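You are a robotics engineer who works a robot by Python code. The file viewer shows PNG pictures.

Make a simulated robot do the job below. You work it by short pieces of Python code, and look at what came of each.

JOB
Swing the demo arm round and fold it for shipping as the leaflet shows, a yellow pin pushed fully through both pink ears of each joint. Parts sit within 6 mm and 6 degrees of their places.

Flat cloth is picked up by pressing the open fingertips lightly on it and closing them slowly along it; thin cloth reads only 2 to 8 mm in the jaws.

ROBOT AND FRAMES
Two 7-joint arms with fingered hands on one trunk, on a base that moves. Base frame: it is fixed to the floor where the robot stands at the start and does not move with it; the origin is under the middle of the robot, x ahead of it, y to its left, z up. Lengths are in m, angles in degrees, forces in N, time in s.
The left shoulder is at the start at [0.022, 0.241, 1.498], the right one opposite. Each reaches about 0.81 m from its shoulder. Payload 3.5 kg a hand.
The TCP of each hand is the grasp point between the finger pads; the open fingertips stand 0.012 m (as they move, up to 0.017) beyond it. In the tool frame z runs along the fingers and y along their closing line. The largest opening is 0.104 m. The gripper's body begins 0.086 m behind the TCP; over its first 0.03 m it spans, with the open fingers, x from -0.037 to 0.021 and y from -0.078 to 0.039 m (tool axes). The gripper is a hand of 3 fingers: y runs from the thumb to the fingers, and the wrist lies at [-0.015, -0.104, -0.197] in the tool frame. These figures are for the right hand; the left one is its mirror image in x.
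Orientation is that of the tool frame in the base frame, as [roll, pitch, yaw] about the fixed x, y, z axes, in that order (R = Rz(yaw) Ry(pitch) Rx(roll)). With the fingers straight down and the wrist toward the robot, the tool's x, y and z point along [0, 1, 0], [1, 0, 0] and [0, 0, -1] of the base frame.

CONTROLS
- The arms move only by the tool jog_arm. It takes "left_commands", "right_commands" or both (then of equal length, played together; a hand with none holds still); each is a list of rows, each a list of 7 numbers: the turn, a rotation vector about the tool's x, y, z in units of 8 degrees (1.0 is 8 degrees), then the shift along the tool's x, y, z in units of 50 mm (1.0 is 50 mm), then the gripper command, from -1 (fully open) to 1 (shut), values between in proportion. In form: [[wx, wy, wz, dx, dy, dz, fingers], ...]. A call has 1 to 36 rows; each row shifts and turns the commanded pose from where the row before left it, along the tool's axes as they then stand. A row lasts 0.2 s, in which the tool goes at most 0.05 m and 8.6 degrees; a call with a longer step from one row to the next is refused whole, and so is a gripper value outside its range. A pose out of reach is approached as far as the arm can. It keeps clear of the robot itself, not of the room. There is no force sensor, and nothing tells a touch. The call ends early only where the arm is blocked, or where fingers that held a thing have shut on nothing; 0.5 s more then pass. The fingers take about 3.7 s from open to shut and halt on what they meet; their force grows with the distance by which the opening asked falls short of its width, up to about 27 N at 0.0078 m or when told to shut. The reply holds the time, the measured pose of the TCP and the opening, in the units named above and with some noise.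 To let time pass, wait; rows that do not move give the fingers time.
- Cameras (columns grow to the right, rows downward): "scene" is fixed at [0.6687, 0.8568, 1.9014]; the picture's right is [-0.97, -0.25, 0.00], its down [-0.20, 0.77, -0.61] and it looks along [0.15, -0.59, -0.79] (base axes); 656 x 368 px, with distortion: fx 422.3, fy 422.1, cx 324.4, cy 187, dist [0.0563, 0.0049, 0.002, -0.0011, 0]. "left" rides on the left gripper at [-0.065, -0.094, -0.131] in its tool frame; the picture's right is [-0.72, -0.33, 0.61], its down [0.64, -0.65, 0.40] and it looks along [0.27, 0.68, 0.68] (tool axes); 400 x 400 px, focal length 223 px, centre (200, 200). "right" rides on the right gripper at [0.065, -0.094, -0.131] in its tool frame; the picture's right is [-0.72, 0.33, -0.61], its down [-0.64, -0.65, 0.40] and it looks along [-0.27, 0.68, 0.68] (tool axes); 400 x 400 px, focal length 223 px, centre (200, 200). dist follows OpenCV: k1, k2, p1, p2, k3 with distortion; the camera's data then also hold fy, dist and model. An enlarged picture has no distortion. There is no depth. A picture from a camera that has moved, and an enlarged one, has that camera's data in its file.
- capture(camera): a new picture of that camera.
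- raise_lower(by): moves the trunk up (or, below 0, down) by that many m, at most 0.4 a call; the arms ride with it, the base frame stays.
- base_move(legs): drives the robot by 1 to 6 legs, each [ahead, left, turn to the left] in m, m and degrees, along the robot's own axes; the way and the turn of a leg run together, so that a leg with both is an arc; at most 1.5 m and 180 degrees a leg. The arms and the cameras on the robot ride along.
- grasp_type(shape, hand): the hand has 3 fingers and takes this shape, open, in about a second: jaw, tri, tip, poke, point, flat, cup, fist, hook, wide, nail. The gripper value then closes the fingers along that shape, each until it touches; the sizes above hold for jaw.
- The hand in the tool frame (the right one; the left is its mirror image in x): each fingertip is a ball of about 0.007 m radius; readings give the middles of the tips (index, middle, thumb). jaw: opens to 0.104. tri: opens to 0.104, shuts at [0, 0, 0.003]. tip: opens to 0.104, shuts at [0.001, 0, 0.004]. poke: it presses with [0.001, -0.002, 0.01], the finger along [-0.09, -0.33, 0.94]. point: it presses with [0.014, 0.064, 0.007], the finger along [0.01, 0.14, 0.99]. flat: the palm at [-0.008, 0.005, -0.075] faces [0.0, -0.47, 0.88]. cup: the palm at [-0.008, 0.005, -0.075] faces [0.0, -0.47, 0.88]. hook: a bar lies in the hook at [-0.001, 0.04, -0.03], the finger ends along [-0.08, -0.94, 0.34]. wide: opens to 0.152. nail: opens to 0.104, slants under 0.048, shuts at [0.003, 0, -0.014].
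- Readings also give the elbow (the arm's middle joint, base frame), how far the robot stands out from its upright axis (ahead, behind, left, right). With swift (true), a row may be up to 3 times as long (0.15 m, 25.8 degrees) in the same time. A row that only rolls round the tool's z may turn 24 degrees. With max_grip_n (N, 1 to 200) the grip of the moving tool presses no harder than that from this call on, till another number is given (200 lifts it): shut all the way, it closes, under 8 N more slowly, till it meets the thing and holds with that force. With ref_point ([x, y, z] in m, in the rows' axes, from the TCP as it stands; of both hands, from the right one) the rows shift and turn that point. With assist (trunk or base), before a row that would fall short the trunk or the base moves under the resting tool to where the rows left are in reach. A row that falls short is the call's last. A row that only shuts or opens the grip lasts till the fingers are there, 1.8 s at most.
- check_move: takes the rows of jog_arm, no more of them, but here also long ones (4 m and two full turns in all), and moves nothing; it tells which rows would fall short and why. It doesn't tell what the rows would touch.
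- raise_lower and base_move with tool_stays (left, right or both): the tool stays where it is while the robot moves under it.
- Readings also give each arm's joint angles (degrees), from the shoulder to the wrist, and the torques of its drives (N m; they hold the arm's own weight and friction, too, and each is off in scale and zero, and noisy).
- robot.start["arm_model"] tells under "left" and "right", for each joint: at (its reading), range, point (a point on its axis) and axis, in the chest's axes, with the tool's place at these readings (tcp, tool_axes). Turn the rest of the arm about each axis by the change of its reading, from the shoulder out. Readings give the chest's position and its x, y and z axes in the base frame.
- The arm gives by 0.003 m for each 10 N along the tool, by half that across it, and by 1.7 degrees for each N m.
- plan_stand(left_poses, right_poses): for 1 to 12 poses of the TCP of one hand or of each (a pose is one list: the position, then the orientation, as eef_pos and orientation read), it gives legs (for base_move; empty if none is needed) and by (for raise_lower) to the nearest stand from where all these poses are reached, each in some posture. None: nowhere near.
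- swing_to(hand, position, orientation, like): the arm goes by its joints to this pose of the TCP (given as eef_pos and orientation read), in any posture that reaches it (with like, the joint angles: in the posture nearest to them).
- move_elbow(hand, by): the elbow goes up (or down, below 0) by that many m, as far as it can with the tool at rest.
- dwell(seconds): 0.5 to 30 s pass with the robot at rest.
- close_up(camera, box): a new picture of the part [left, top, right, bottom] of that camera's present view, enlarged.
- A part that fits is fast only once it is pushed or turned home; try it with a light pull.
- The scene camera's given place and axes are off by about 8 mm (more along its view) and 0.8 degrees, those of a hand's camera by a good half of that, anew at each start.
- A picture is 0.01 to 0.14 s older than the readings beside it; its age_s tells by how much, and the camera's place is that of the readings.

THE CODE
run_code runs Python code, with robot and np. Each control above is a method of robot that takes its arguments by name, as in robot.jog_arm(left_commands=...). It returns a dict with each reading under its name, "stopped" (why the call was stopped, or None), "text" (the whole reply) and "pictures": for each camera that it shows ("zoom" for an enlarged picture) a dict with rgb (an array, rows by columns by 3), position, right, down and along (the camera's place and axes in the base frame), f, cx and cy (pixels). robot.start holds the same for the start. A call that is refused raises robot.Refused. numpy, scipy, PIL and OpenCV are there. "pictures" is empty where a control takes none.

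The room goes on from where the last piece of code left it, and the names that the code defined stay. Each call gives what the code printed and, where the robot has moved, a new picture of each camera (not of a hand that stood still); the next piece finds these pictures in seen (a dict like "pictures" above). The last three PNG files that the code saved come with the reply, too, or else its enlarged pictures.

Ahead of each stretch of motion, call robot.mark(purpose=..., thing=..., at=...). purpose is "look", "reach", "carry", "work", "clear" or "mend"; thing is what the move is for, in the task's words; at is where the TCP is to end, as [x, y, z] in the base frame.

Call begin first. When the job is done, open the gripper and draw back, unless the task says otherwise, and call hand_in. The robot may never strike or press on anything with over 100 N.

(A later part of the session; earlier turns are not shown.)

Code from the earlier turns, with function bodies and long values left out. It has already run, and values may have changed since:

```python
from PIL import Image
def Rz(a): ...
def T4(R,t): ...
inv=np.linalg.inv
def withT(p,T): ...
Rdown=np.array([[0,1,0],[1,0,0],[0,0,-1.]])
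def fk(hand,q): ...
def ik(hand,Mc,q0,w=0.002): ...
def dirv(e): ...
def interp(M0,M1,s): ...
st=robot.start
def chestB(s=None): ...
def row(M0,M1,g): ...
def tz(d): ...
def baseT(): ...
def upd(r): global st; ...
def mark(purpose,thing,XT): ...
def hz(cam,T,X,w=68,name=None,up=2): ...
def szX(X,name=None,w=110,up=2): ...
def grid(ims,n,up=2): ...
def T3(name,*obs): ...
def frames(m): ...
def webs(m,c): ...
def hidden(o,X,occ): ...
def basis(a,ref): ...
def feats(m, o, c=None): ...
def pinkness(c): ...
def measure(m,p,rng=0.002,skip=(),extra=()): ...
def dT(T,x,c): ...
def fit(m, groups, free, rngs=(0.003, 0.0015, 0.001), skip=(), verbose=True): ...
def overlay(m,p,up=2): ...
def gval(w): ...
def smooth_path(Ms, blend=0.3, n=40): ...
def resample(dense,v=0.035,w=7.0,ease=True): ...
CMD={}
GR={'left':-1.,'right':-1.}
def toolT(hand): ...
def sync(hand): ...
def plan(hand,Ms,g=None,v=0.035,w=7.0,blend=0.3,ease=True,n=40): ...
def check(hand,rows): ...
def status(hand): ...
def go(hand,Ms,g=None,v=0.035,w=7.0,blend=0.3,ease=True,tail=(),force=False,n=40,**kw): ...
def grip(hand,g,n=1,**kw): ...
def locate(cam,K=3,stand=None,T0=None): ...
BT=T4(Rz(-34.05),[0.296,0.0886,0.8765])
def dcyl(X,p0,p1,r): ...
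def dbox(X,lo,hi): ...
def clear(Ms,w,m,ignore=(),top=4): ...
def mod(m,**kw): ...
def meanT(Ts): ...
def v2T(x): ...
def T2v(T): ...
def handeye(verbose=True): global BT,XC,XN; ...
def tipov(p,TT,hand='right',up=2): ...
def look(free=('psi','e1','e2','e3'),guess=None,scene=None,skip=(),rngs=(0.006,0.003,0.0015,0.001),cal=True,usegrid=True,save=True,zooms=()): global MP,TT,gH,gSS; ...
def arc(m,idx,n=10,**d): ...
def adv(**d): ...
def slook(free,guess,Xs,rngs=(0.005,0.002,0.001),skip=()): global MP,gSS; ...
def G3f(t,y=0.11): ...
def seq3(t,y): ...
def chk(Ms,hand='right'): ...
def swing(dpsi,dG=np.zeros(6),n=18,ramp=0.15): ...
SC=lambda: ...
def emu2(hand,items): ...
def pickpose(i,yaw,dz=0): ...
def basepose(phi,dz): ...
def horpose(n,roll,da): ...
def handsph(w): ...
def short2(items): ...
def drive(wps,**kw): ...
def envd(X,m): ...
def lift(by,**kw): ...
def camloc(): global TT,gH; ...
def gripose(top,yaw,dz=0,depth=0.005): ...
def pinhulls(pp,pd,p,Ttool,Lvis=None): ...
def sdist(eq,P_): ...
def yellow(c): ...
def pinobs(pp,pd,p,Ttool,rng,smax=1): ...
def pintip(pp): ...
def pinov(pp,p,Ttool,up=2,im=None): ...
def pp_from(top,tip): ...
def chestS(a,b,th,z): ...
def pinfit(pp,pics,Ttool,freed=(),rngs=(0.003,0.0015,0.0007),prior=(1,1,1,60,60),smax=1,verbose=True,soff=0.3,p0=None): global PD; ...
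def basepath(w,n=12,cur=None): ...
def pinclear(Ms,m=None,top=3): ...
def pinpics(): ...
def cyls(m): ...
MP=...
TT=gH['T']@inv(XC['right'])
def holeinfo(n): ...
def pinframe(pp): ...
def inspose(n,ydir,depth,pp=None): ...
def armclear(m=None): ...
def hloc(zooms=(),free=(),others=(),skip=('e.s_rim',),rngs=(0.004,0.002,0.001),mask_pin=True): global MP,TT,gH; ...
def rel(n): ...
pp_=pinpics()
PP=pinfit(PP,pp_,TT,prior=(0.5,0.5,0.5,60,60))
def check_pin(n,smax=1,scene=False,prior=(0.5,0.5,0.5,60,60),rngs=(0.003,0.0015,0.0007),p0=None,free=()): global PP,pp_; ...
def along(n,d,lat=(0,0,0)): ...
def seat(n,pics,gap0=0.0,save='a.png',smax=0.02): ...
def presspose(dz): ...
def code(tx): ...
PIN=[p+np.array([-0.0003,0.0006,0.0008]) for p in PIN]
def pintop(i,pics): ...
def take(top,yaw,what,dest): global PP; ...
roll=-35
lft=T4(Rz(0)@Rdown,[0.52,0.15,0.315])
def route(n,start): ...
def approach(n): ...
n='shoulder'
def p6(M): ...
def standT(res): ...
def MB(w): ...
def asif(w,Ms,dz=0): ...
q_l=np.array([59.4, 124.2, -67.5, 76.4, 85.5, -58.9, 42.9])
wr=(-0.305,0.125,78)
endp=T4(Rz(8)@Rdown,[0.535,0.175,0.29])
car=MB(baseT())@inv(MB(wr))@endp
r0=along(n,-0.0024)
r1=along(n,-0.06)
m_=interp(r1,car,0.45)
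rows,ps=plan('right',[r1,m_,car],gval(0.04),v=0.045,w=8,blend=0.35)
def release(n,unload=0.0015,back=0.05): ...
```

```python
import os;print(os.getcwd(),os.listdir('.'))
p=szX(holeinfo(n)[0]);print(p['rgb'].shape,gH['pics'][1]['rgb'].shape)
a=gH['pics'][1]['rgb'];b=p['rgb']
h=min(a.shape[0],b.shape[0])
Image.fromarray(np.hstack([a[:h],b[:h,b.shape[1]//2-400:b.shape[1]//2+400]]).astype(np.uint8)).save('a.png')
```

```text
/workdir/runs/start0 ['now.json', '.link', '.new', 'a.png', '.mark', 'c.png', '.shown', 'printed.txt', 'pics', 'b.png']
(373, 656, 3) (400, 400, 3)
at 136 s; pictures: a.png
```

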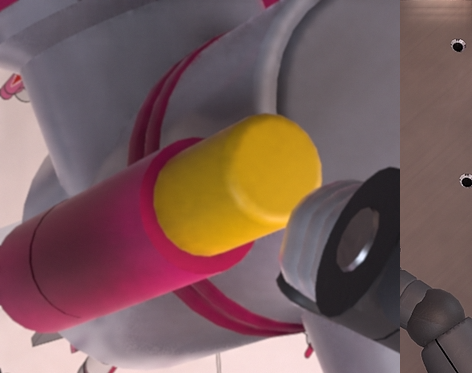

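```python
i=1;yaw=8
mark('reach','yellow pin (elbow joint)',gripose(PIN[i],yaw))
r1=along(n,-0.025)
rows,ps=plan('right',[r1,m_,car],gval(0.04),v=0.045,w=8,blend=0.35);c=clear(ps,0.04,MP);print(c);assert c[0][1][0]>0.03
go('right',[r1,m_,car],gval(0.04),v=0.045,w=8,blend=0.35);armclear()
drive([wr]);armclear()
```

```text
[('e3l', (0.0505, 'tip', 13)), ('e3s', (0.0616, 'tip', 14)), ('h3', (0.0635, 'tip', 12)), ('posit', (0.067, 'tip', 17))]
t 139.8 TCP [0.2674 0.3199 0.29  ] dev mm [-0.2 -1.3 -0. ] deg [-0.   0.3  0.3] open 0.0385
  q [56.9, 115.3, -63.6, 74.8, 83.4, -56.5, 40.7] tau [0.56, 8.67, 5.65, -1.2, -0.27, 0.56, 0.08] tips [[0.0062, 0.0268, 0.0035], [-0.0099, 0.0276, 0.004], [0.0006, -0.0278, 0.0031]] trunk [-0.396, 0.358]
elbow [-0.064  0.128  0.494] wrist [0.166 0.288 0.487] [(0.233, 'posit'), (0.235, 'h2'), (0.242, 'e3l')]
legs [[-0.087 -0.291  0.03 ]] -> [-0.3036  0.1247 78.0696]
t 142.4 TCP [0.533  0.1698 0.2911] dev mm [-0.  0. -0.] deg [ 0. -0.  0.] open 0.0385
  q [56.9, 115.4, -63.5, 75.0, 83.1, -56.5, 40.8] tau [0.17, 9.08, 5.95, -1.59, -0.25, 0.48, 0.05] tips [[0.0062, 0.0268, 0.0035], [-0.0099, 0.0276, 0.004], [0.0006, -0.0278, 0.0031]] trunk [-0.396, 0.358]
elbow [ 0.201 -0.02   0.495] wrist [0.43  0.14  0.488] [(0.251, 'posit'), (0.265, 'cable'), (0.289, 'leaflet')]
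at 142 s; pictures: scene, right, left
```

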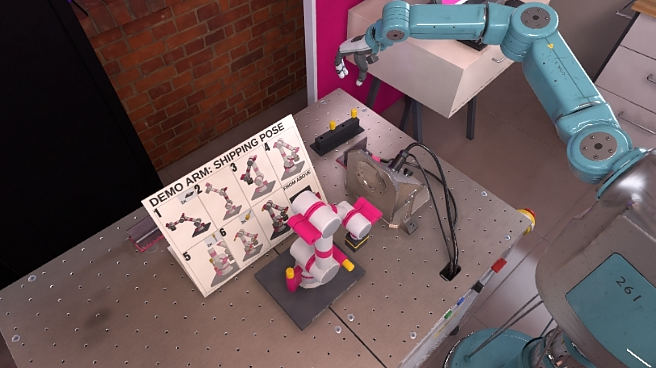

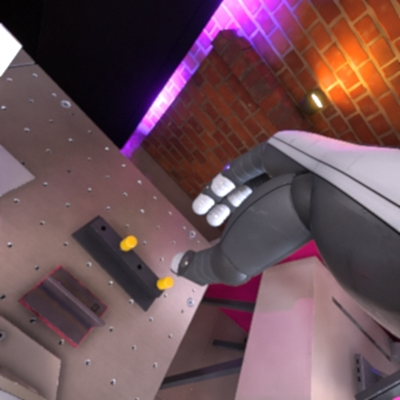

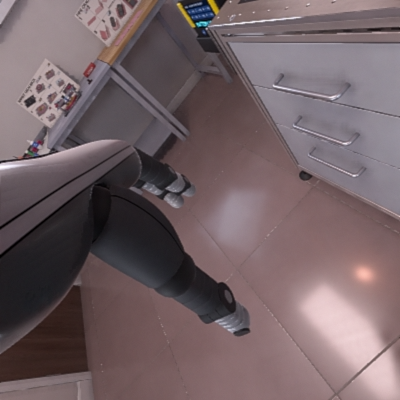

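```python
camloc();CMD['right']=TT.copy()
pre=gripose(PIN[i],yaw,0.045)
print(chk([pre,gripose(PIN[i],yaw,-0.006)]))
go('right',[gripose(PIN[i],yaw,0.09),pre],gval(0.04),v=0.045)
camloc();top=pintop(i,[hz('right',gH['T'],PIN[i]+[0,0,-0.01]),szX(PIN[i])]);print(top)
```

```text
holes 54 tool by cam vs cmd [-0.09 -0.1  -0.06  2.48 -0.14 -0.84]  vs reading [-0.09 -0.1  -0.06  2.48 -0.14 -0.84]
every row is in reach
t 143.9 TCP [0.5903 0.1797 0.1286] dev mm [-5.   1.2  1.6] deg [-0.1  -0.    0.03] open 0.0385
  q [54.2, 93.6, -84.4, 46.1, 97.6, -33.8, 29.9] tau [2.23, 10.15, 3.82, -2.41, -0.15, 0.54, 0.08] tips [[0.0062, 0.0268, 0.0035], [-0.0099, 0.0276, 0.004], [0.0006, -0.0278, 0.0031]] trunk [-0.396, 0.358]
holes 36 tool by cam vs cmd [-0.03  0.05 -0.1  -2.93  0.16  1.34]  vs reading [ 0.07  0.05 -0.13  2.11 -1.02 -0.28]
pin offset mm [-0.22  0.11  0.14] [ 0.05 -0.12]
[0.5898 0.1827 0.0903]
at 144 s; pictures: scene, right, a.png
```

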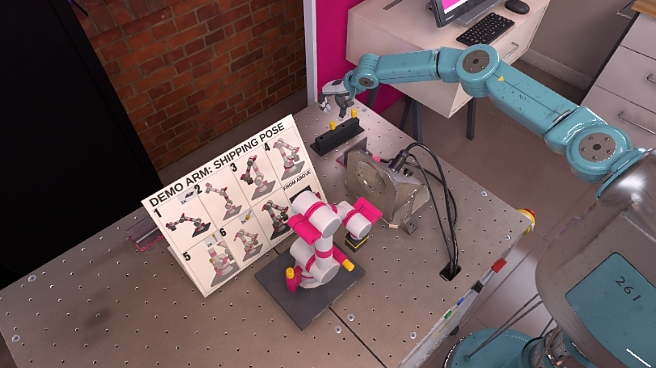

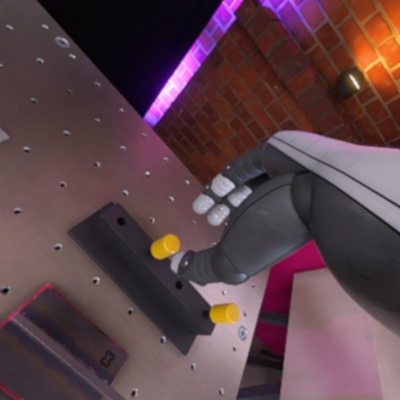

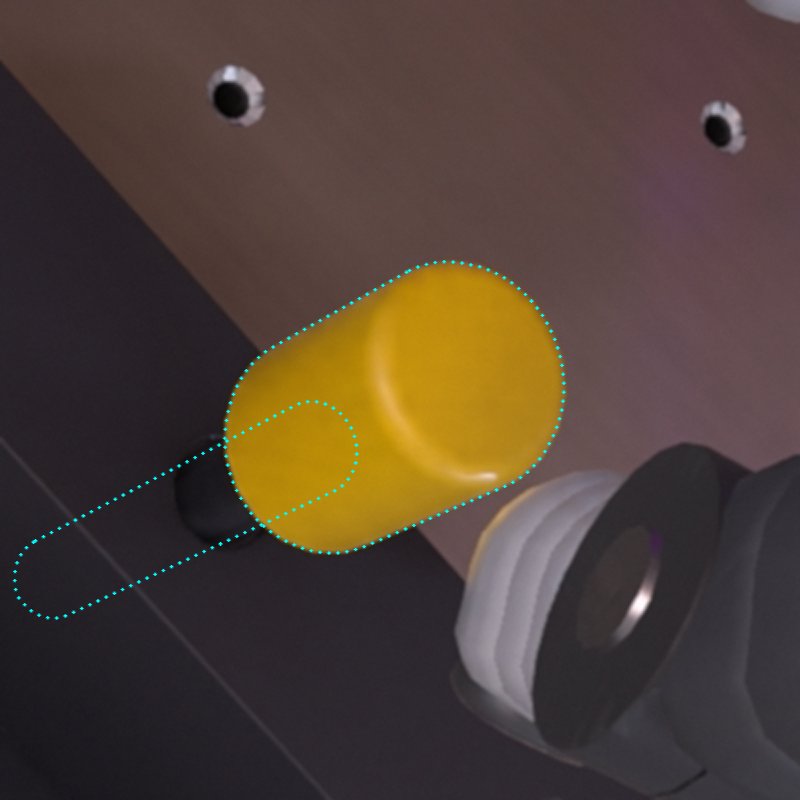

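```python
n='elbow'
take(top,yaw,n,inspose(n,dirv(roll),0.0))
```

```text
t 145.4 TCP [0.5885 0.185  0.0832] dev mm [0.7 0.  1.5] deg [0.1  0.   0.03] open 0.0353
  q [49.5, 87.2, -88.2, 39.0, 106.8, -28.1, 26.1] tau [3.56, 11.53, 2.7, -3.12, -0.07, 0.62, 0.05] tips [[0.0062, 0.0238, 0.0045], [-0.0106, 0.0238, 0.0038], [-0.0002, -0.0243, 0.003]] trunk [-0.396, 0.358]
holes 30 tool by cam vs cmd [-0.02  0.01 -0.11  1.61  0.6   0.66]  vs reading [-0.12  0.01 -0.14  0.94  0.6  -0.86]
pin top in tool [-3.4118  0.3954 -6.1648]
t 147.8 TCP [0.5883 0.1847 0.0836] dev mm [ 0.4 -0.2  1.1] deg [ 0.   -0.2   0.03] open 0.0104
  q [49.5, 87.3, -88.2, 39.2, 106.7, -28.1, 26.3] tau [3.49, 11.52, 2.97, -3.04, -0.06, 0.45, 0.02] tips [[0.0058, 0.0092, 0.003], [-0.0117, 0.0113, 0.0039], [-0.0003, -0.0141, 0.0029]] trunk [-0.396, 0.358]
t 149.7 TCP [0.5897 0.1842 0.1536] dev mm [-1.   0.8  0.5] deg [ 0.02 -0.11  0.14] open 0.0107
  q [55.1, 95.9, -79.2, 49.0, 92.4, -38.4, 31.5] tau [2.06, 10.53, 3.93, -2.03, -0.18, 0.61, 0.08] tips [[0.0055, 0.0077, 0.0028], [-0.0107, 0.0119, 0.0041], [-0.0007, -0.0143, 0.0012]] trunk [-0.396, 0.358]
holes 38 tool by cam vs cmd [-0.01 -0.02  0.05  0.37 -0.39 -1.76]  vs reading [-0.04  0.1  -0.1   1.4  -1.21 -2.22]
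pin n [73, 73, 118] res 0.47 top mm [-4.   -1.47 -5.19] tilt deg [1.36 1.4 ] tip mm [-2.06  0.53 76.65] sd tip [0.14 0.19 0.35] off [-0.94 -0.07]
at 150 s; pictures: scene, right, a.png
```

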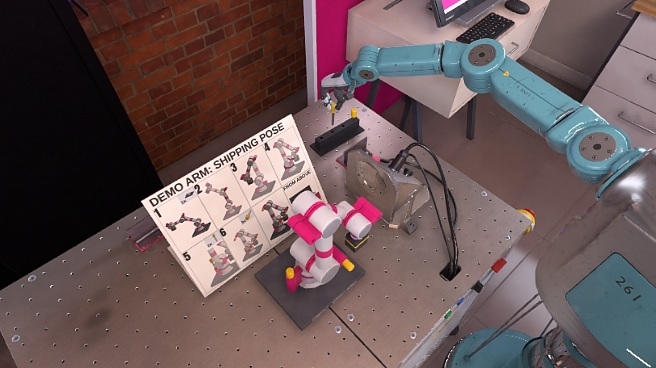

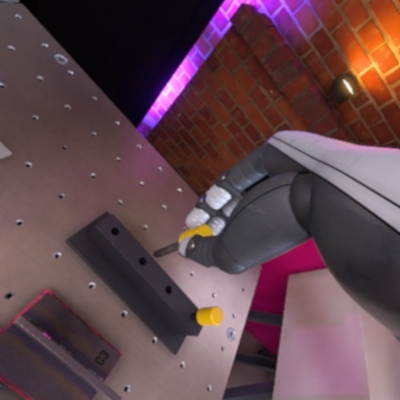

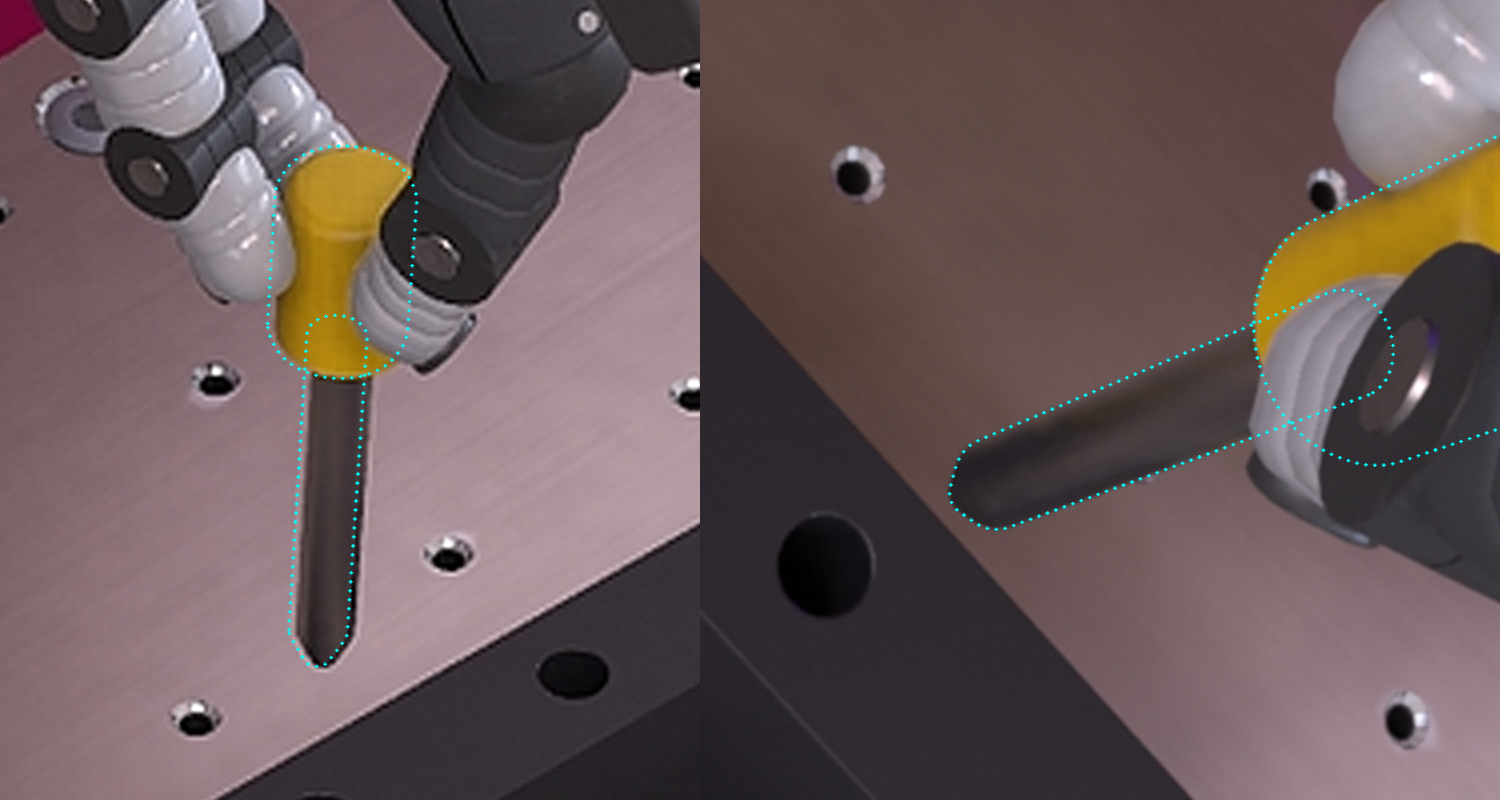

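```python
CMD['right']=TT.copy()
def route2(n,rl):
    S=CMD['right'];pre=inspose(n,dirv(rl),-0.02);ap=inspose(n,dirv(rl),-0.045);ap[:3,3]+=[0,-0.02,0.005]
    u=S.copy();u[:3,3]=[0.55,0.19,0.33]
    m1=interp(S,pre,0.45);m1[:3,3]=[0.25,0.32,0.37]
    m2=interp(S,pre,0.8);m2[:3,3]=[0.09,0.46,0.35]
    return [u,m1,m2,ap,pre]
CH=inv(BT)@chestB()
for rl in (-10,-25,-35,-50,-65):
    wp=route2(n,rl);rows,ps=plan('right',wp,v=0.045,w=8,blend=0.35)
    fin=inspose(n,dirv(rl),0.065)
    print(rl,len(rows),check('right',rows)[:200]);print('  ',chk(wp+[fin])[:200])
    print('  ',pinclear(ps[2:]),clear(ps,0.018,MP),clear([inspose(n,dirv(rl),0.058)],0.034,MP))
    q=np.array(st['right_joint angles']);Q=[]
    for M in ps[::2]+[ps[-1],fin]:
        q,e,er=ik('right',inv(CH)@M,q);Q.append(q)
    Q=np.array(Q);print('  ',Q.min(0).round(0),Q.max(0).round(0),Q[-2].round(0),Q[-1].round(0))
```

```text
-10 22 right hand would fall short: row 16, 17, 18 (row 16: joint 2, 6 at its end (1 is at the shoulder); short by 0.006 m and 1.0 degrees; another posture of the arm reaches the last pose; with assist the r
   right hand would fall short: row 3, 4, 5, 6 (row 3: joint 2, 6 at its end (1 is at the shoulder); short by 0.061 m and 13.0 degrees; another posture of the arm reaches the last pose; with assist the r
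   [('e2l', (0.0176, 19)), ('h2', (0.0238, 19)), ('t1', (0.0404, 19))] [('e2l', (0.0853, 'tip', 21)), ('h2', (0.0863, 'tip', 21)), ('posit', (0.0885, 'cam', 0)), ('t1', (0.0943, 'tip', 21))] [('h2', (0.0084, 'tip', 0)), ('e2l', (0.0113, 'tip', 0)), ('t1', (0.0204, 'tip', 0)), ('e2s', (0.0535, 'tip', 0))]
   [ -66.   98.  -77.   52.   21. -115.   23.] [ 56. 147.  57. 143.  90. -41.  81.] [ -66.  147.   56.  114.   24. -105.   23.] [-65. 144.  49. 106.  21. -98.  23.]
-25 23 right hand would fall short: row 18, 19 (row 18: joint 2, 6 at its end (1 is at the shoulder); short by 0.029 m and 6.0 degrees; another posture of the arm reaches the last pose; with assist the robot
   right hand would fall short: row 3, 4, 5 (row 3: joint 2, 6 at its end (1 is at the shoulder); short by 0.036 m and 8.0 degrees; another posture of the arm reaches the last pose; with assist the robot
   [('e2l', (0.0176, 20)), ('h2', (0.0236, 20)), ('t1', (0.0401, 20))] [('e2l', (0.0853, 'tip', 22)), ('h2', (0.0864, 'tip', 22)), ('posit', (0.0884, 'cam', 0)), ('t1', (0.0946, 'tip', 22))] [('h2', (0.0084, 'tip', 0)), ('e2l', (0.0113, 'tip', 0)), ('t1', (0.0227, 'tip', 0)), ('e2s', (0.0535, 'tip', 0))]
   [ -66.   98.  -77.   52.   30. -115.    8.] [ 56. 147.  63. 140.  90. -41.  70.] [ -66.  147.   60.  111.   33. -102.    9.] [-64. 143.  52. 104.  30. -95.   8.]
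-35 23 right hand would fall short: row 18, 19 (row 18: joint 2, 6 at its end (1 is at the shoulder); short by 0.013 m and 3.0 degrees; another posture of the arm reaches the last pose; with assist the robot
   right hand would fall short: row 3, 4, 5, 6 (row 3: joint 2, 6 at its end (1 is at the shoulder); short by 0.025 m and 5.0 degrees; another posture of the arm reaches the last pose; with assist the ro
   [('e2l', (0.0176, 20)), ('h2', (0.0234, 20)), ('t1', (0.04, 20))] [('e2l', (0.0853, 'tip', 22)), ('h2', (0.0865, 'tip', 22)), ('posit', (0.0888, 'cam', 0)), ('t1', (0.0949, 'tip', 22))] [('h2', (0.0088, 'tip', 0)), ('e2l', (0.0113, 'tip', 0)), ('t1', (0.025, 'tip', 0)), ('e2s', (0.0535, 'tip', 0))]
   [ -66.   98.  -77.   52.   37. -115.   -3.] [ 56. 147.  66. 138.  89. -41.  63.] [ -66.  147.   62.  109.   39. -102.   -1.] [-64. 143.  54. 102.  37. -94.  -3.]
-50 25 right hand would fall short: row 20, 21, 23 (row 20: joint 2, 6 at its end (1 is at the shoulder); short by 0.014 m and 4.0 degrees; another posture of the arm reaches the last pose; with assist the r
   right hand would fall short: row 3, 4, 5, 6 (row 3: joint 2, 6 at its end (1 is at the shoulder); short by 0.012 m and 2.0 degrees; another posture of the arm reaches the last pose; with assist the ro
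   [('e2l', (0.0176, 22)), ('h2', (0.0233, 22)), ('t1', (0.0398, 22))] [('h2', (0.0834, 'fing', 16)), ('e2l', (0.0853, 'tip', 24)), ('posit', (0.0883, 'cam', 0)), ('t1', (0.0958, 'tip', 24))] [('h2', (0.0107, 'tip', 0)), ('e2l', (0.0113, 'tip', 0)), ('t1', (0.029, 'tip', 0)), ('e2s', (0.0535, 'tip', 0))]
   [ -66.   98.  -77.   52.   46. -115.  -19.] [ 56. 147.  69. 134.  90. -41.  52.] [ -66.  147.   65.  106.   47. -101.  -15.] [-65. 145.  58.  97.  46. -94. -19.]
-65 26 right hand would fall short: row 21, 22, 23, 24 (row 21: joint 2, 6 at its end (1 is at the shoulder); short by 0.02 m and 5.0 degrees; another posture of the arm reaches the last pose; with assist th
   right hand would fall short: row 3, 4, 5, 6 (row 3: joint 2, 6 at its end (1 is at the shoulder); short by 0.012 m and 3.0 degrees; another posture of the arm reaches the last pose; with assist the ro
   [('e2l', (0.0176, 23)), ('h2', (0.0232, 23)), ('t1', (0.0398, 23))] [('h2', (0.0807, 'fing', 17)), ('e2l', (0.0853, 'tip', 25)), ('posit', (0.0885, 'cam', 0)), ('t1', (0.0962, 'tip', 25))] [('e2l', (0.0113, 'tip', 0)), ('h2', (0.0139, 'tip', 0)), ('t1', (0.0334, 'tip', 0)), ('e2s', (0.0535, 'tip', 0))]
   [ -66.   98.  -77.   52.   54. -115.  -35.] [ 56. 147.  72. 130.  90. -41.  43.] [ -66.  147.   67.  103.   55. -102.  -29.] [-66. 147.  60.  90.  54. -97. -35.]
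at 150 s; pictures: scene
```

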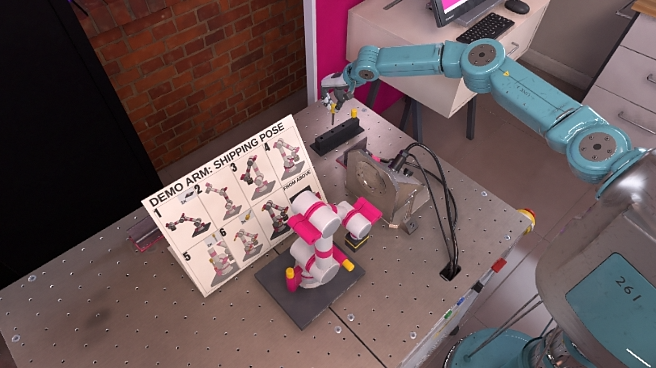

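```python
lf2=T4(Rz(8)@Rdown,[0.50,0.19,0.335])
up=CMD['right'].copy();up[2,3]+=0.06
for w in [(-0.50,0.25,78),(-0.54,0.27,78),(-0.58,0.27,78)]:
    S=MB(w)@inv(MB(baseT()))@lf2
    pre=inspose(n,dirv(roll),-0.02);ap=inspose(n,dirv(roll),-0.045);ap[:3,3]+=[0,-0.015,0.003]
    m1=interp(S,pre,0.55);m1[:3,3]=[0.10,0.44,0.35]
    print(w,S[:3,3],chk([up,lf2]+asif(w,[interp(S,m1,0.5),m1,interp(m1,ap,0.5),ap,pre,inspose(n,dirv(roll),0.065)])))
    bp=[X@lf2 for X in basepath(w)];print('  ',pinclear(bp),clear(bp,0.018,MP)[:2])
    q=q_l.copy();CH=chestS(*w,0.423)
    for M in [S,interp(S,m1,0.5),m1,interp(m1,ap,0.5),ap,pre]:
        q,e,er=ik('right',inv(CH)@M,q);print('     ',q.round(0))
rows,ps=plan('right',[up,lf2],v=0.045);print(pinclear(ps[1:]))
```

```text
(-0.5, 0.25, 78) [0.3035 0.3144 0.335 ] every row is in reach
   [('posit', (0.046, 6)), ('e3s', (0.0936, 11)), ('e3l', (0.1026, 11))] [('posit', (0.114, 'tip', 5)), ('e3s', (0.1359, 'tip', 11))]
      [ 55. 119. -56.  83.  82. -64.  45.]
      [ 48. 122. -45. 117.  61. -76.  49.]
      [ 14. 123. -15. 138.  52. -89.  48.]
      [-13. 132.  -0. 136.  43. -85.  38.]
      [-27. 139.   5. 130.  34. -79.  19.]
      [-28. 135.   6. 125.  32. -76.  14.]
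(-0.54, 0.27, 78) [0.2635 0.3344 0.335 ] every row is in reach
   [('posit', (0.046, 5)), ('e3s', (0.0689, 11)), ('e3l', (0.0711, 11))] [('posit', (0.114, 'tip', 5)), ('e3s', (0.1188, 'tip', 11))]
      [ 55. 119. -56.  83.  82. -64.  45.]
      [ 49. 122. -48. 114.  61. -72.  46.]
      [ 32. 118. -31. 135.  46. -87.  37.]
      [ -0. 121. -11. 134.  35. -84.  26.]
      [-19. 130.  -3. 130.  27. -75.  12.]
      [-21. 128.  -2. 123.  26. -71.   9.]
(-0.58, 0.27, 78) [0.2235 0.3344 0.335 ] every row is in reach
   [('posit', (0.046, 5)), ('e3l', (0.0687, 11)), ('e3s', (0.0723, 11))] [('posit', (0.114, 'tip', 5)), ('e3l', (0.1181, 'tip', 11))]
      [ 55. 119. -56.  83.  82. -64.  45.]
      [ 48. 121. -48. 109.  61. -70.  43.]
      [ 35. 118. -36. 128.  44. -80.  32.]
      [  8. 114. -17. 128.  31. -80.  16.]
      [-15. 122.  -6. 124.  23. -70.   4.]
      [-19. 121.  -3. 117.  23. -66.   2.]
[('rack', (0.0726, 0)), ('tee', (0.0847, 0)), ('posit', (0.1071, 5))]
at 150 s; pictures: scene
```

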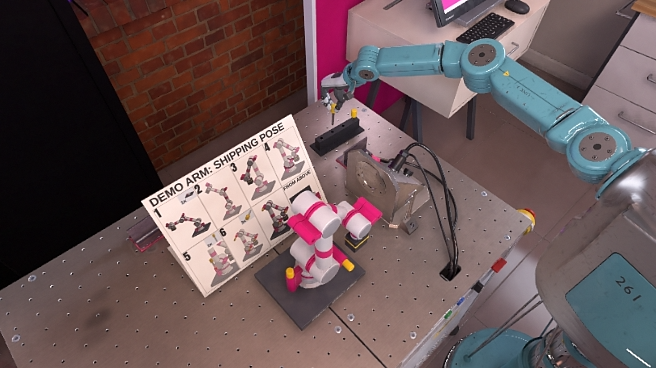

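```python
w=(-0.575,0.22,78)
bp=[X@lf2 for X in basepath(w)];print(pinclear(bp))
go('right',[up,lf2],v=0.045)
drive([w]);camloc();CMD['right']=TT.copy()
def route(n,S):
    pre=inspose(n,dirv(roll),-0.02);ap=inspose(n,dirv(roll),-0.045);ap[:3,3]+=[0,-0.015,0.003]
    m1=interp(S,pre,0.55);m1[:3,3]=[0.11,0.44,0.345]
    return [m1,ap,pre]
wp=route(n,CMD['right']);rows,ps=plan('right',wp,v=0.04,w=8,blend=0.35);print(len(rows),check('right',rows),pinclear(ps),clear(ps,0.018,MP))
```

```text
[('posit', (0.046, 8)), ('hexkeys', (0.0841, 11)), ('e3l', (0.1117, 11))]
t 151.4 TCP [0.5006 0.1871 0.3345] dev mm [-2.9  0.2  0.5] deg [-0.1  -0.2   0.03] open 0.0107
  q [59.5, 117.6, -55.9, 83.1, 79.3, -67.1, 44.8] tau [-0.38, 7.57, 6.37, -1.77, -0.22, 0.37, 0.0] tips [[0.0055, 0.0077, 0.0028], [-0.0107, 0.0119, 0.0041], [-0.0007, -0.0143, 0.0012]] trunk [-0.396, 0.358]
legs [[ 0.037  0.285 -0.07 ]] -> [-0.572   0.2174 77.7696]
t 153.7 TCP [0.2329 0.2792 0.3343] dev mm [0. 0. 0.] deg [ 0. -0. -0.] open 0.0107
  q [59.5, 117.4, -55.8, 82.8, 79.4, -67.2, 44.6] tau [0.26, 7.74, 6.15, -1.19, -0.35, 0.43, 0.08] tips [[0.0055, 0.0077, 0.0028], [-0.0107, 0.0119, 0.0041], [-0.0007, -0.0143, 0.0012]] trunk [-0.395, 0.359]
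holes 41 tool by cam vs cmd [-0.1   0.29 -0.1   0.42 -0.07  0.36]  vs reading [-0.1   0.29 -0.1   0.42 -0.07  0.36]
20 every row is in reach [('e2l', (0.0176, 19)), ('h2', (0.0234, 19)), ('t1', (0.04, 19))] [('h2', (0.0824, 'tip', 11)), ('e2l', (0.0853, 'tip', 19)), ('t1', (0.0949, 'tip', 19)), ('posit', (0.1134, 'tip', 0))]
at 154 s; pictures: scene, right, left, 1745_zoom.png, 1746_zoom.png, 1747_zoom.png
```

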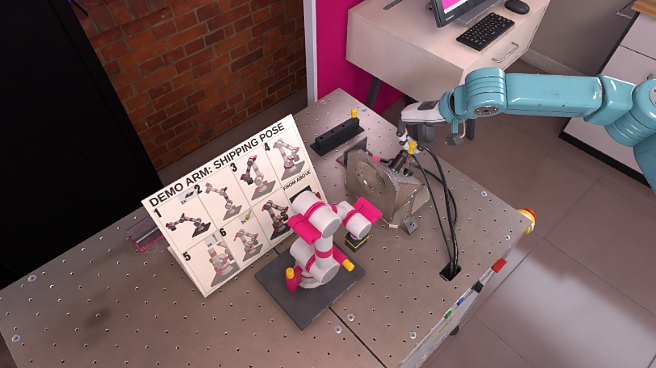

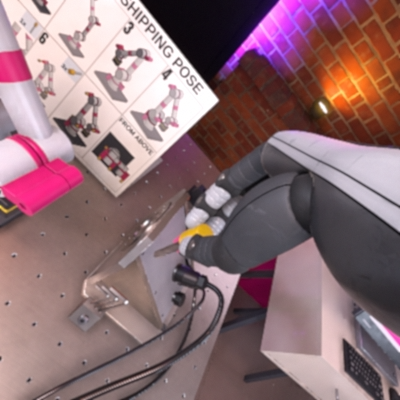

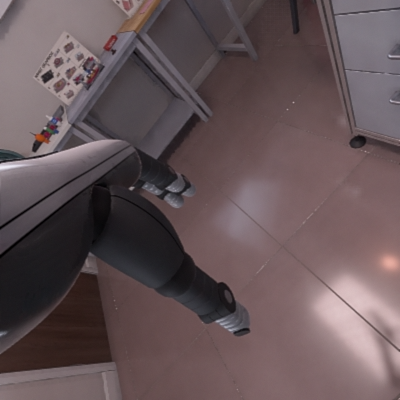

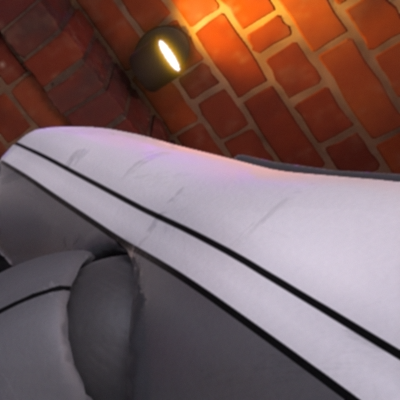

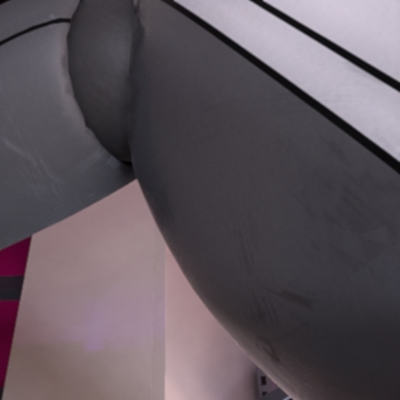

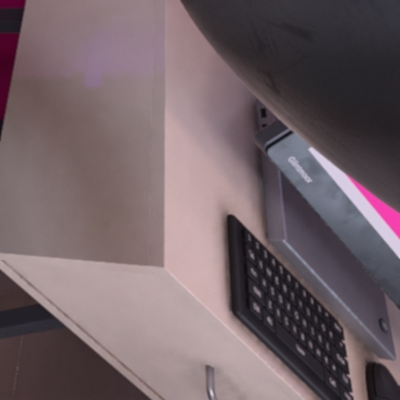

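```python
look(cal=False,save=False)
print(holeinfo(n))
CMD['right']=TT.copy()
approach(n)
```

```text
holes 41
n [[131, 108, 138], [80]] median res 0.34
psi 180.47(0.01), e1 90.16(0.01), e2 -50.09(0.01), e3 -90.55(0.14)
tool by cam vs cmd [ 0.    0.01 -0.01 -0.14  0.02  0.08]  vs reading [-0.1   0.3  -0.11  0.28 -0.05  0.44]
errors: turret 0.51 shoulder 0.16 elbow -0.25 wrist -0.46
(array([0.1997, 0.6004, 0.3333]), array([1.    , 0.0081, 0.    ]))
[('e2l', (0.0176, 19)), ('h2', (0.0234, 19)), ('t1', (0.04, 19))] [('h2', (0.0825, 'tip', 11)), ('e2l', (0.0853, 'tip', 19)), ('t1', (0.0949, 'tip', 19)), ('posit', (0.1134, 'tip', 0))] every row is in reach
t 158.2 TCP [0.1043 0.5984 0.3272] dev mm [1.8 1.1 1.1] deg [-0.24  0.2  -0.15] open 0.0105
  q [44.9, 66.7, -34.2, 107.2, 7.6, -81.7, -47.9] tau [8.89, 7.48, 6.33, 1.59, -0.73, 0.33, -0.04] tips [[0.0062, 0.008, 0.0037], [-0.0093, 0.0109, 0.0034], [-0.0007, -0.0143, 0.0012]] trunk [-0.395, 0.359]
elbow [-0.039  0.255  0.335] wrist [-0.094  0.523  0.394] [(0.227, 'hexkeys'), (0.239, 'cable2'), (0.241, 'cable')]
n [[142, 44]] median res 0.45

holes 33 tool by cam vs cmd [-0.29  0.19 -0.04  0.51  2.21  1.57]  vs reading [-0.05 -0.01  0.12 -1.28  1.07  0.45]
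pin n [62, 64, 128] res 0.9 top mm [-3.1  -1.31 -5.59] tilt deg [-0.68  0.29] tip mm [-4.07 -0.89 76.29] sd tip [0.13 0.15 0.21] off [-0.03 -0.86]
depth mm -18.8 lateral mm [-0.01  1.67  0.38] tilt deg [-0.04  0.39  1.98]
at 158 s; pictures: scene, right, a.png, b.png
```

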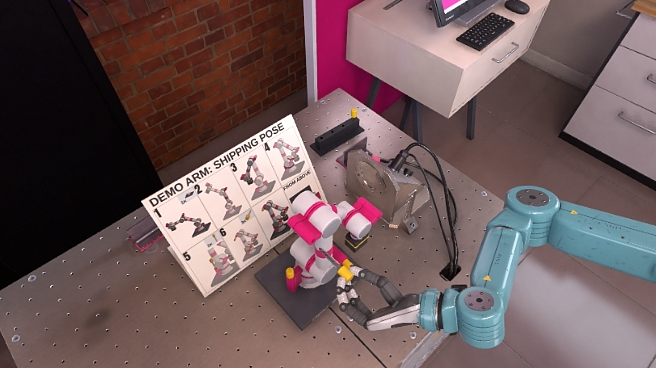

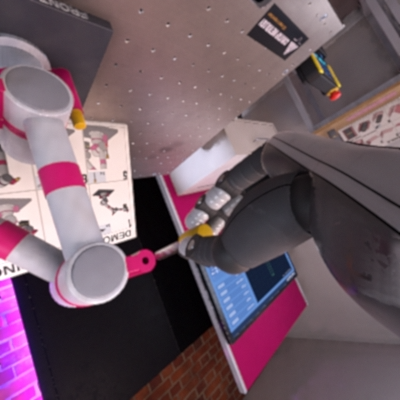

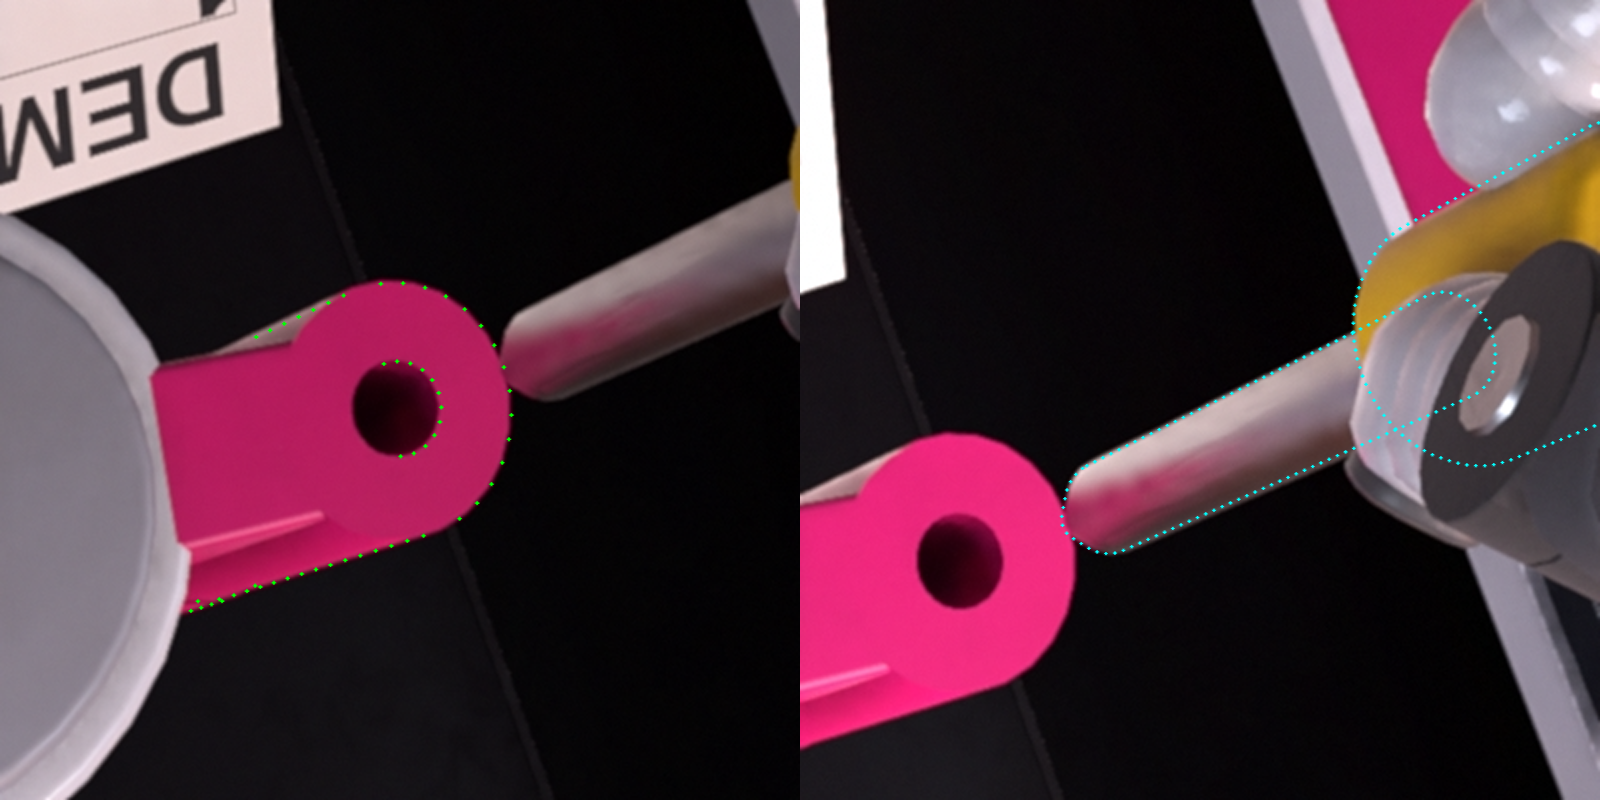

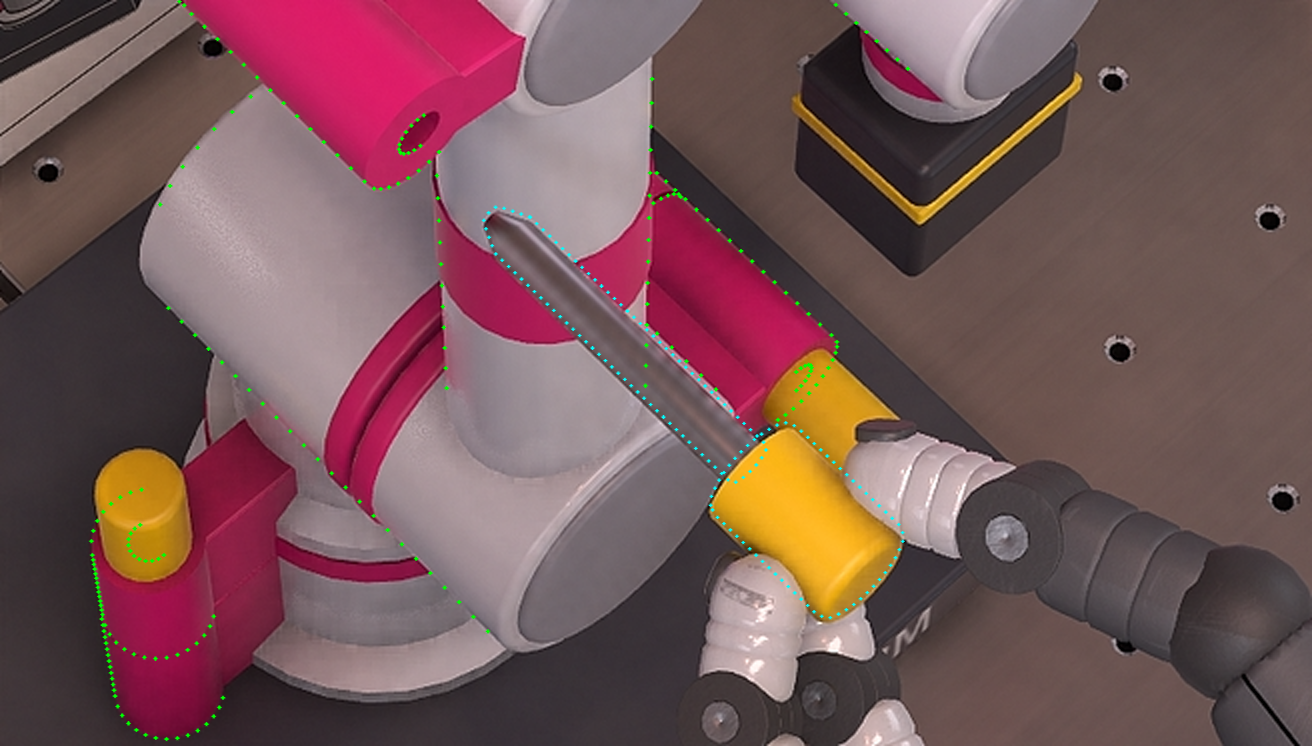

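```python
for P0 in (PP,[-0.004,-0.0015,-0.0052,0.024,0.024],[-0.002,-0.002,-0.0052,0.0,0.0]):
    P1=pinfit(P0,pp_,TT,prior=(2,2,1,80,80),rngs=(0.003,0.002,0.0015,0.001,0.0007))
Image.fromarray(grid([pinov(P1,pp_[0],TT),pinov(P1,pp_[1],TT)],2,1)).save('a.png')
Image.fromarray(pinov(P1,pp_[2],TT)).save('b.png')
```

```text
pin n [62, 63, 130] res 0.96 top mm [-2.99 -1.31 -5.67] tilt deg [-0.79  0.26] tip mm [-4.12 -0.94 76.21] sd tip [0.14 0.15 0.22] off [ 0.05 -0.82]
pin n [62, 62, 129] res 0.97 top mm [-3.02 -1.3  -5.66] tilt deg [-0.76  0.26] tip mm [-4.11 -0.93 76.22] sd tip [0.14 0.15 0.22] off [ 0.04 -0.82]
pin n [62, 63, 130] res 0.96 top mm [-3.   -1.29 -5.69] tilt deg [-0.77  0.25] tip mm [-4.11 -0.93 76.19] sd tip [0.13 0.15 0.22] off [ 0.07 -0.8 ]
at 158 s; pictures: a.png, b.png
```

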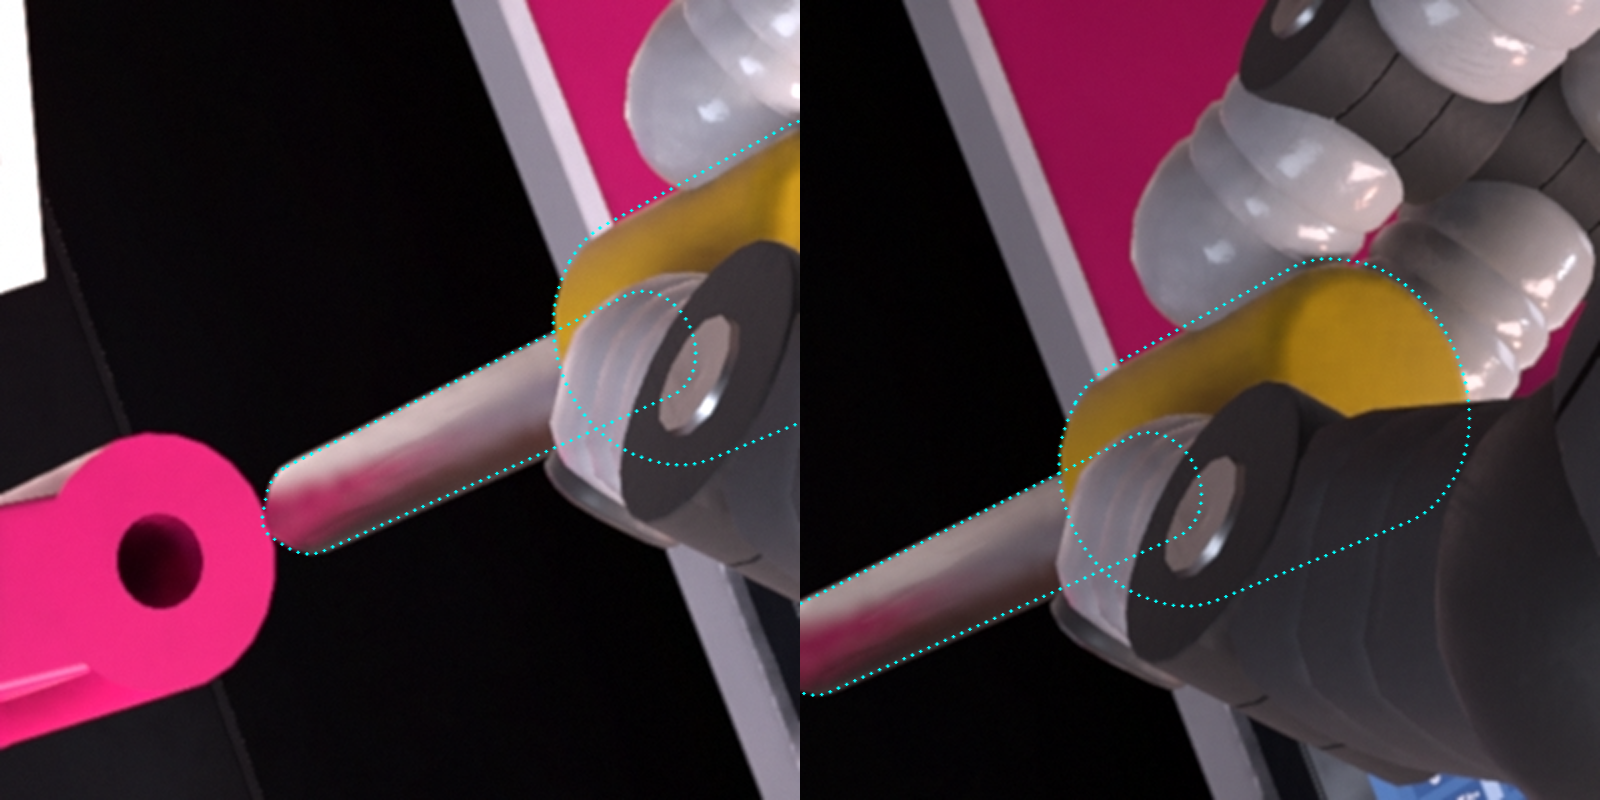

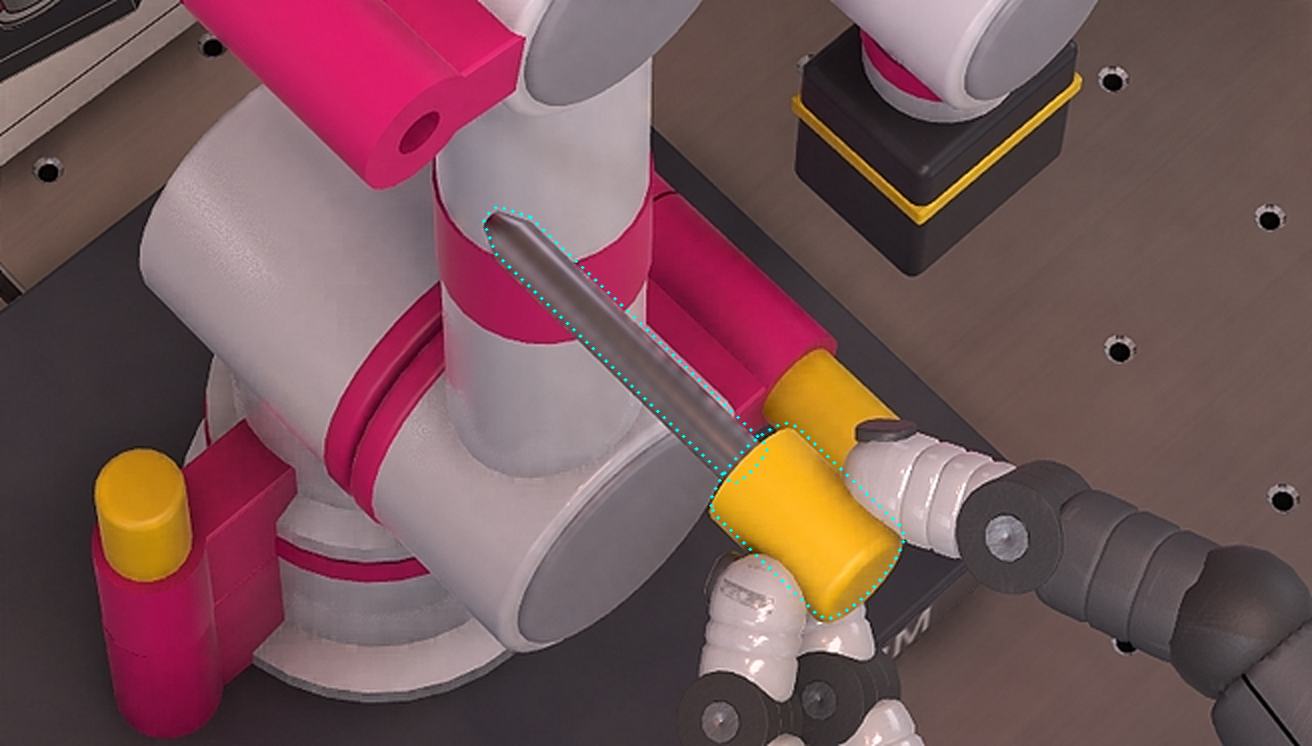

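```python
PPs=PP.copy()
for so in (0.01,0.15,2):
    PP=pinfit(PPs,pp_,TT,prior=(2,2,1,80,80),rngs=(0.002,0.0015,0.001,0.0007),soff=so);rel(n)
PP=pinfit(PPs,pp_[:2],TT,prior=(2,2,1,80,80),rngs=(0.002,0.0015,0.001,0.0007));rel(n)
PP=pinfit(PPs,pp_,TT,prior=(2,2,1,80,80),rngs=(0.002,0.0015,0.001,0.0007),soff=0.1);rel(n)
```

```text
pin n [56, 53, 136] res 1.02 top mm [-2.94 -0.56 -6.24] tilt deg [-1.29 -0.01] tip mm [-4.79 -0.57 75.63] sd tip [0.1  0.07 0.06] off [ 0. -0.]
depth mm -19.4 lateral mm [-0.02  2.34  0.77] tilt deg [-0.07  0.49  2.65]
pin n [60, 61, 133] res 1.0 top mm [-2.67 -0.93 -5.93] tilt deg [-1.3   0.05] tip mm [-4.53 -0.86 75.94] sd tip [0.13 0.11 0.13] off [ 0.08 -0.41]
depth mm -19.1 lateral mm [-0.02  1.96  0.73] tilt deg [-0.07  0.54  2.63]
pin n [63, 63, 128] res 0.92 top mm [-3.16 -1.25 -5.42] tilt deg [-0.66  0.28] tip mm [-4.1  -0.85 76.46] sd tip [0.2  0.26 0.39] off [-0.22 -1.  ]
depth mm -18.6 lateral mm [-0.01  1.73  0.39] tilt deg [-0.04  0.37  1.97]
pin n [61, 64] res 0.77 top mm [-2.96 -1.94 -6.05] tilt deg [-0.65  0.66] tip mm [-3.88 -0.99 75.83] sd tip [0.23 0.3  0.64] off [0. 0.]
depth mm -19.2 lateral mm [-0.01  1.48  0.27] tilt deg [-0.04  0.67  1.74]
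pin n [62, 55, 135] res 1.0 top mm [-2.71 -0.71 -6.07] tilt deg [-1.38 -0.01] tip mm [-4.68 -0.73 75.8 ] sd tip [0.12 0.09 0.11] off [ 0.05 -0.19]
depth mm -19.3 lateral mm [-0.02  2.15  0.77] tilt deg [-0.07  0.54  2.73]
at 158 s; pictures: none, as the robot has not moved
```

```python
PP=np.array([-0.00295,-0.0011,-0.0058,np.radians(-0.95),np.radians(0.2)])
CMD['right']=TT.copy()
mark('work','yellow pin (elbow joint)',inspose(n,dirv(roll),0.058))
go('right',[inspose(n,dirv(roll),-0.008),inspose(n,dirv(roll),-0.001)],v=0.006)
check_pin(n,scene=True)
```

```text
t 159.5 TCP [0.1223 0.5979 0.3304] dev mm [ 0.4 -1.  -0.3] deg [ 0.13 -0.09 -0.29] open 0.0105
  q [45.7, 67.7, -32.7, 104.2, 11.5, -79.5, -49.5] tau [8.85, 7.84, 6.23, 1.46, -0.71, 0.39, 0.0] tips [[0.0062, 0.008, 0.0037], [-0.0093, 0.0109, 0.0034], [-0.0007, -0.0143, 0.0012]] trunk [-0.395, 0.359]
n [[140, 35]] median res 0.54

holes 36 tool by cam vs cmd [-0.03  0.09 -0.26  0.36 -0.91  0.85]  vs reading [-0.15  0.17  0.04 -0.02  0.13  1.12]
pin n [63, 63, 136] res 0.78 top mm [-2.84 -1.53 -6.21] tilt deg [-0.82  0.35] tip mm [-4.01 -1.03 75.67] sd tip [0.11 0.13 0.21] off [-0.05 -1.16]
depth mm -0.6 lateral mm [ 0.01 -1.33 -0.01] tilt deg [-0.    0.02 -0.28]
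at 160 s; pictures: scene, right, a.png, b.png
```

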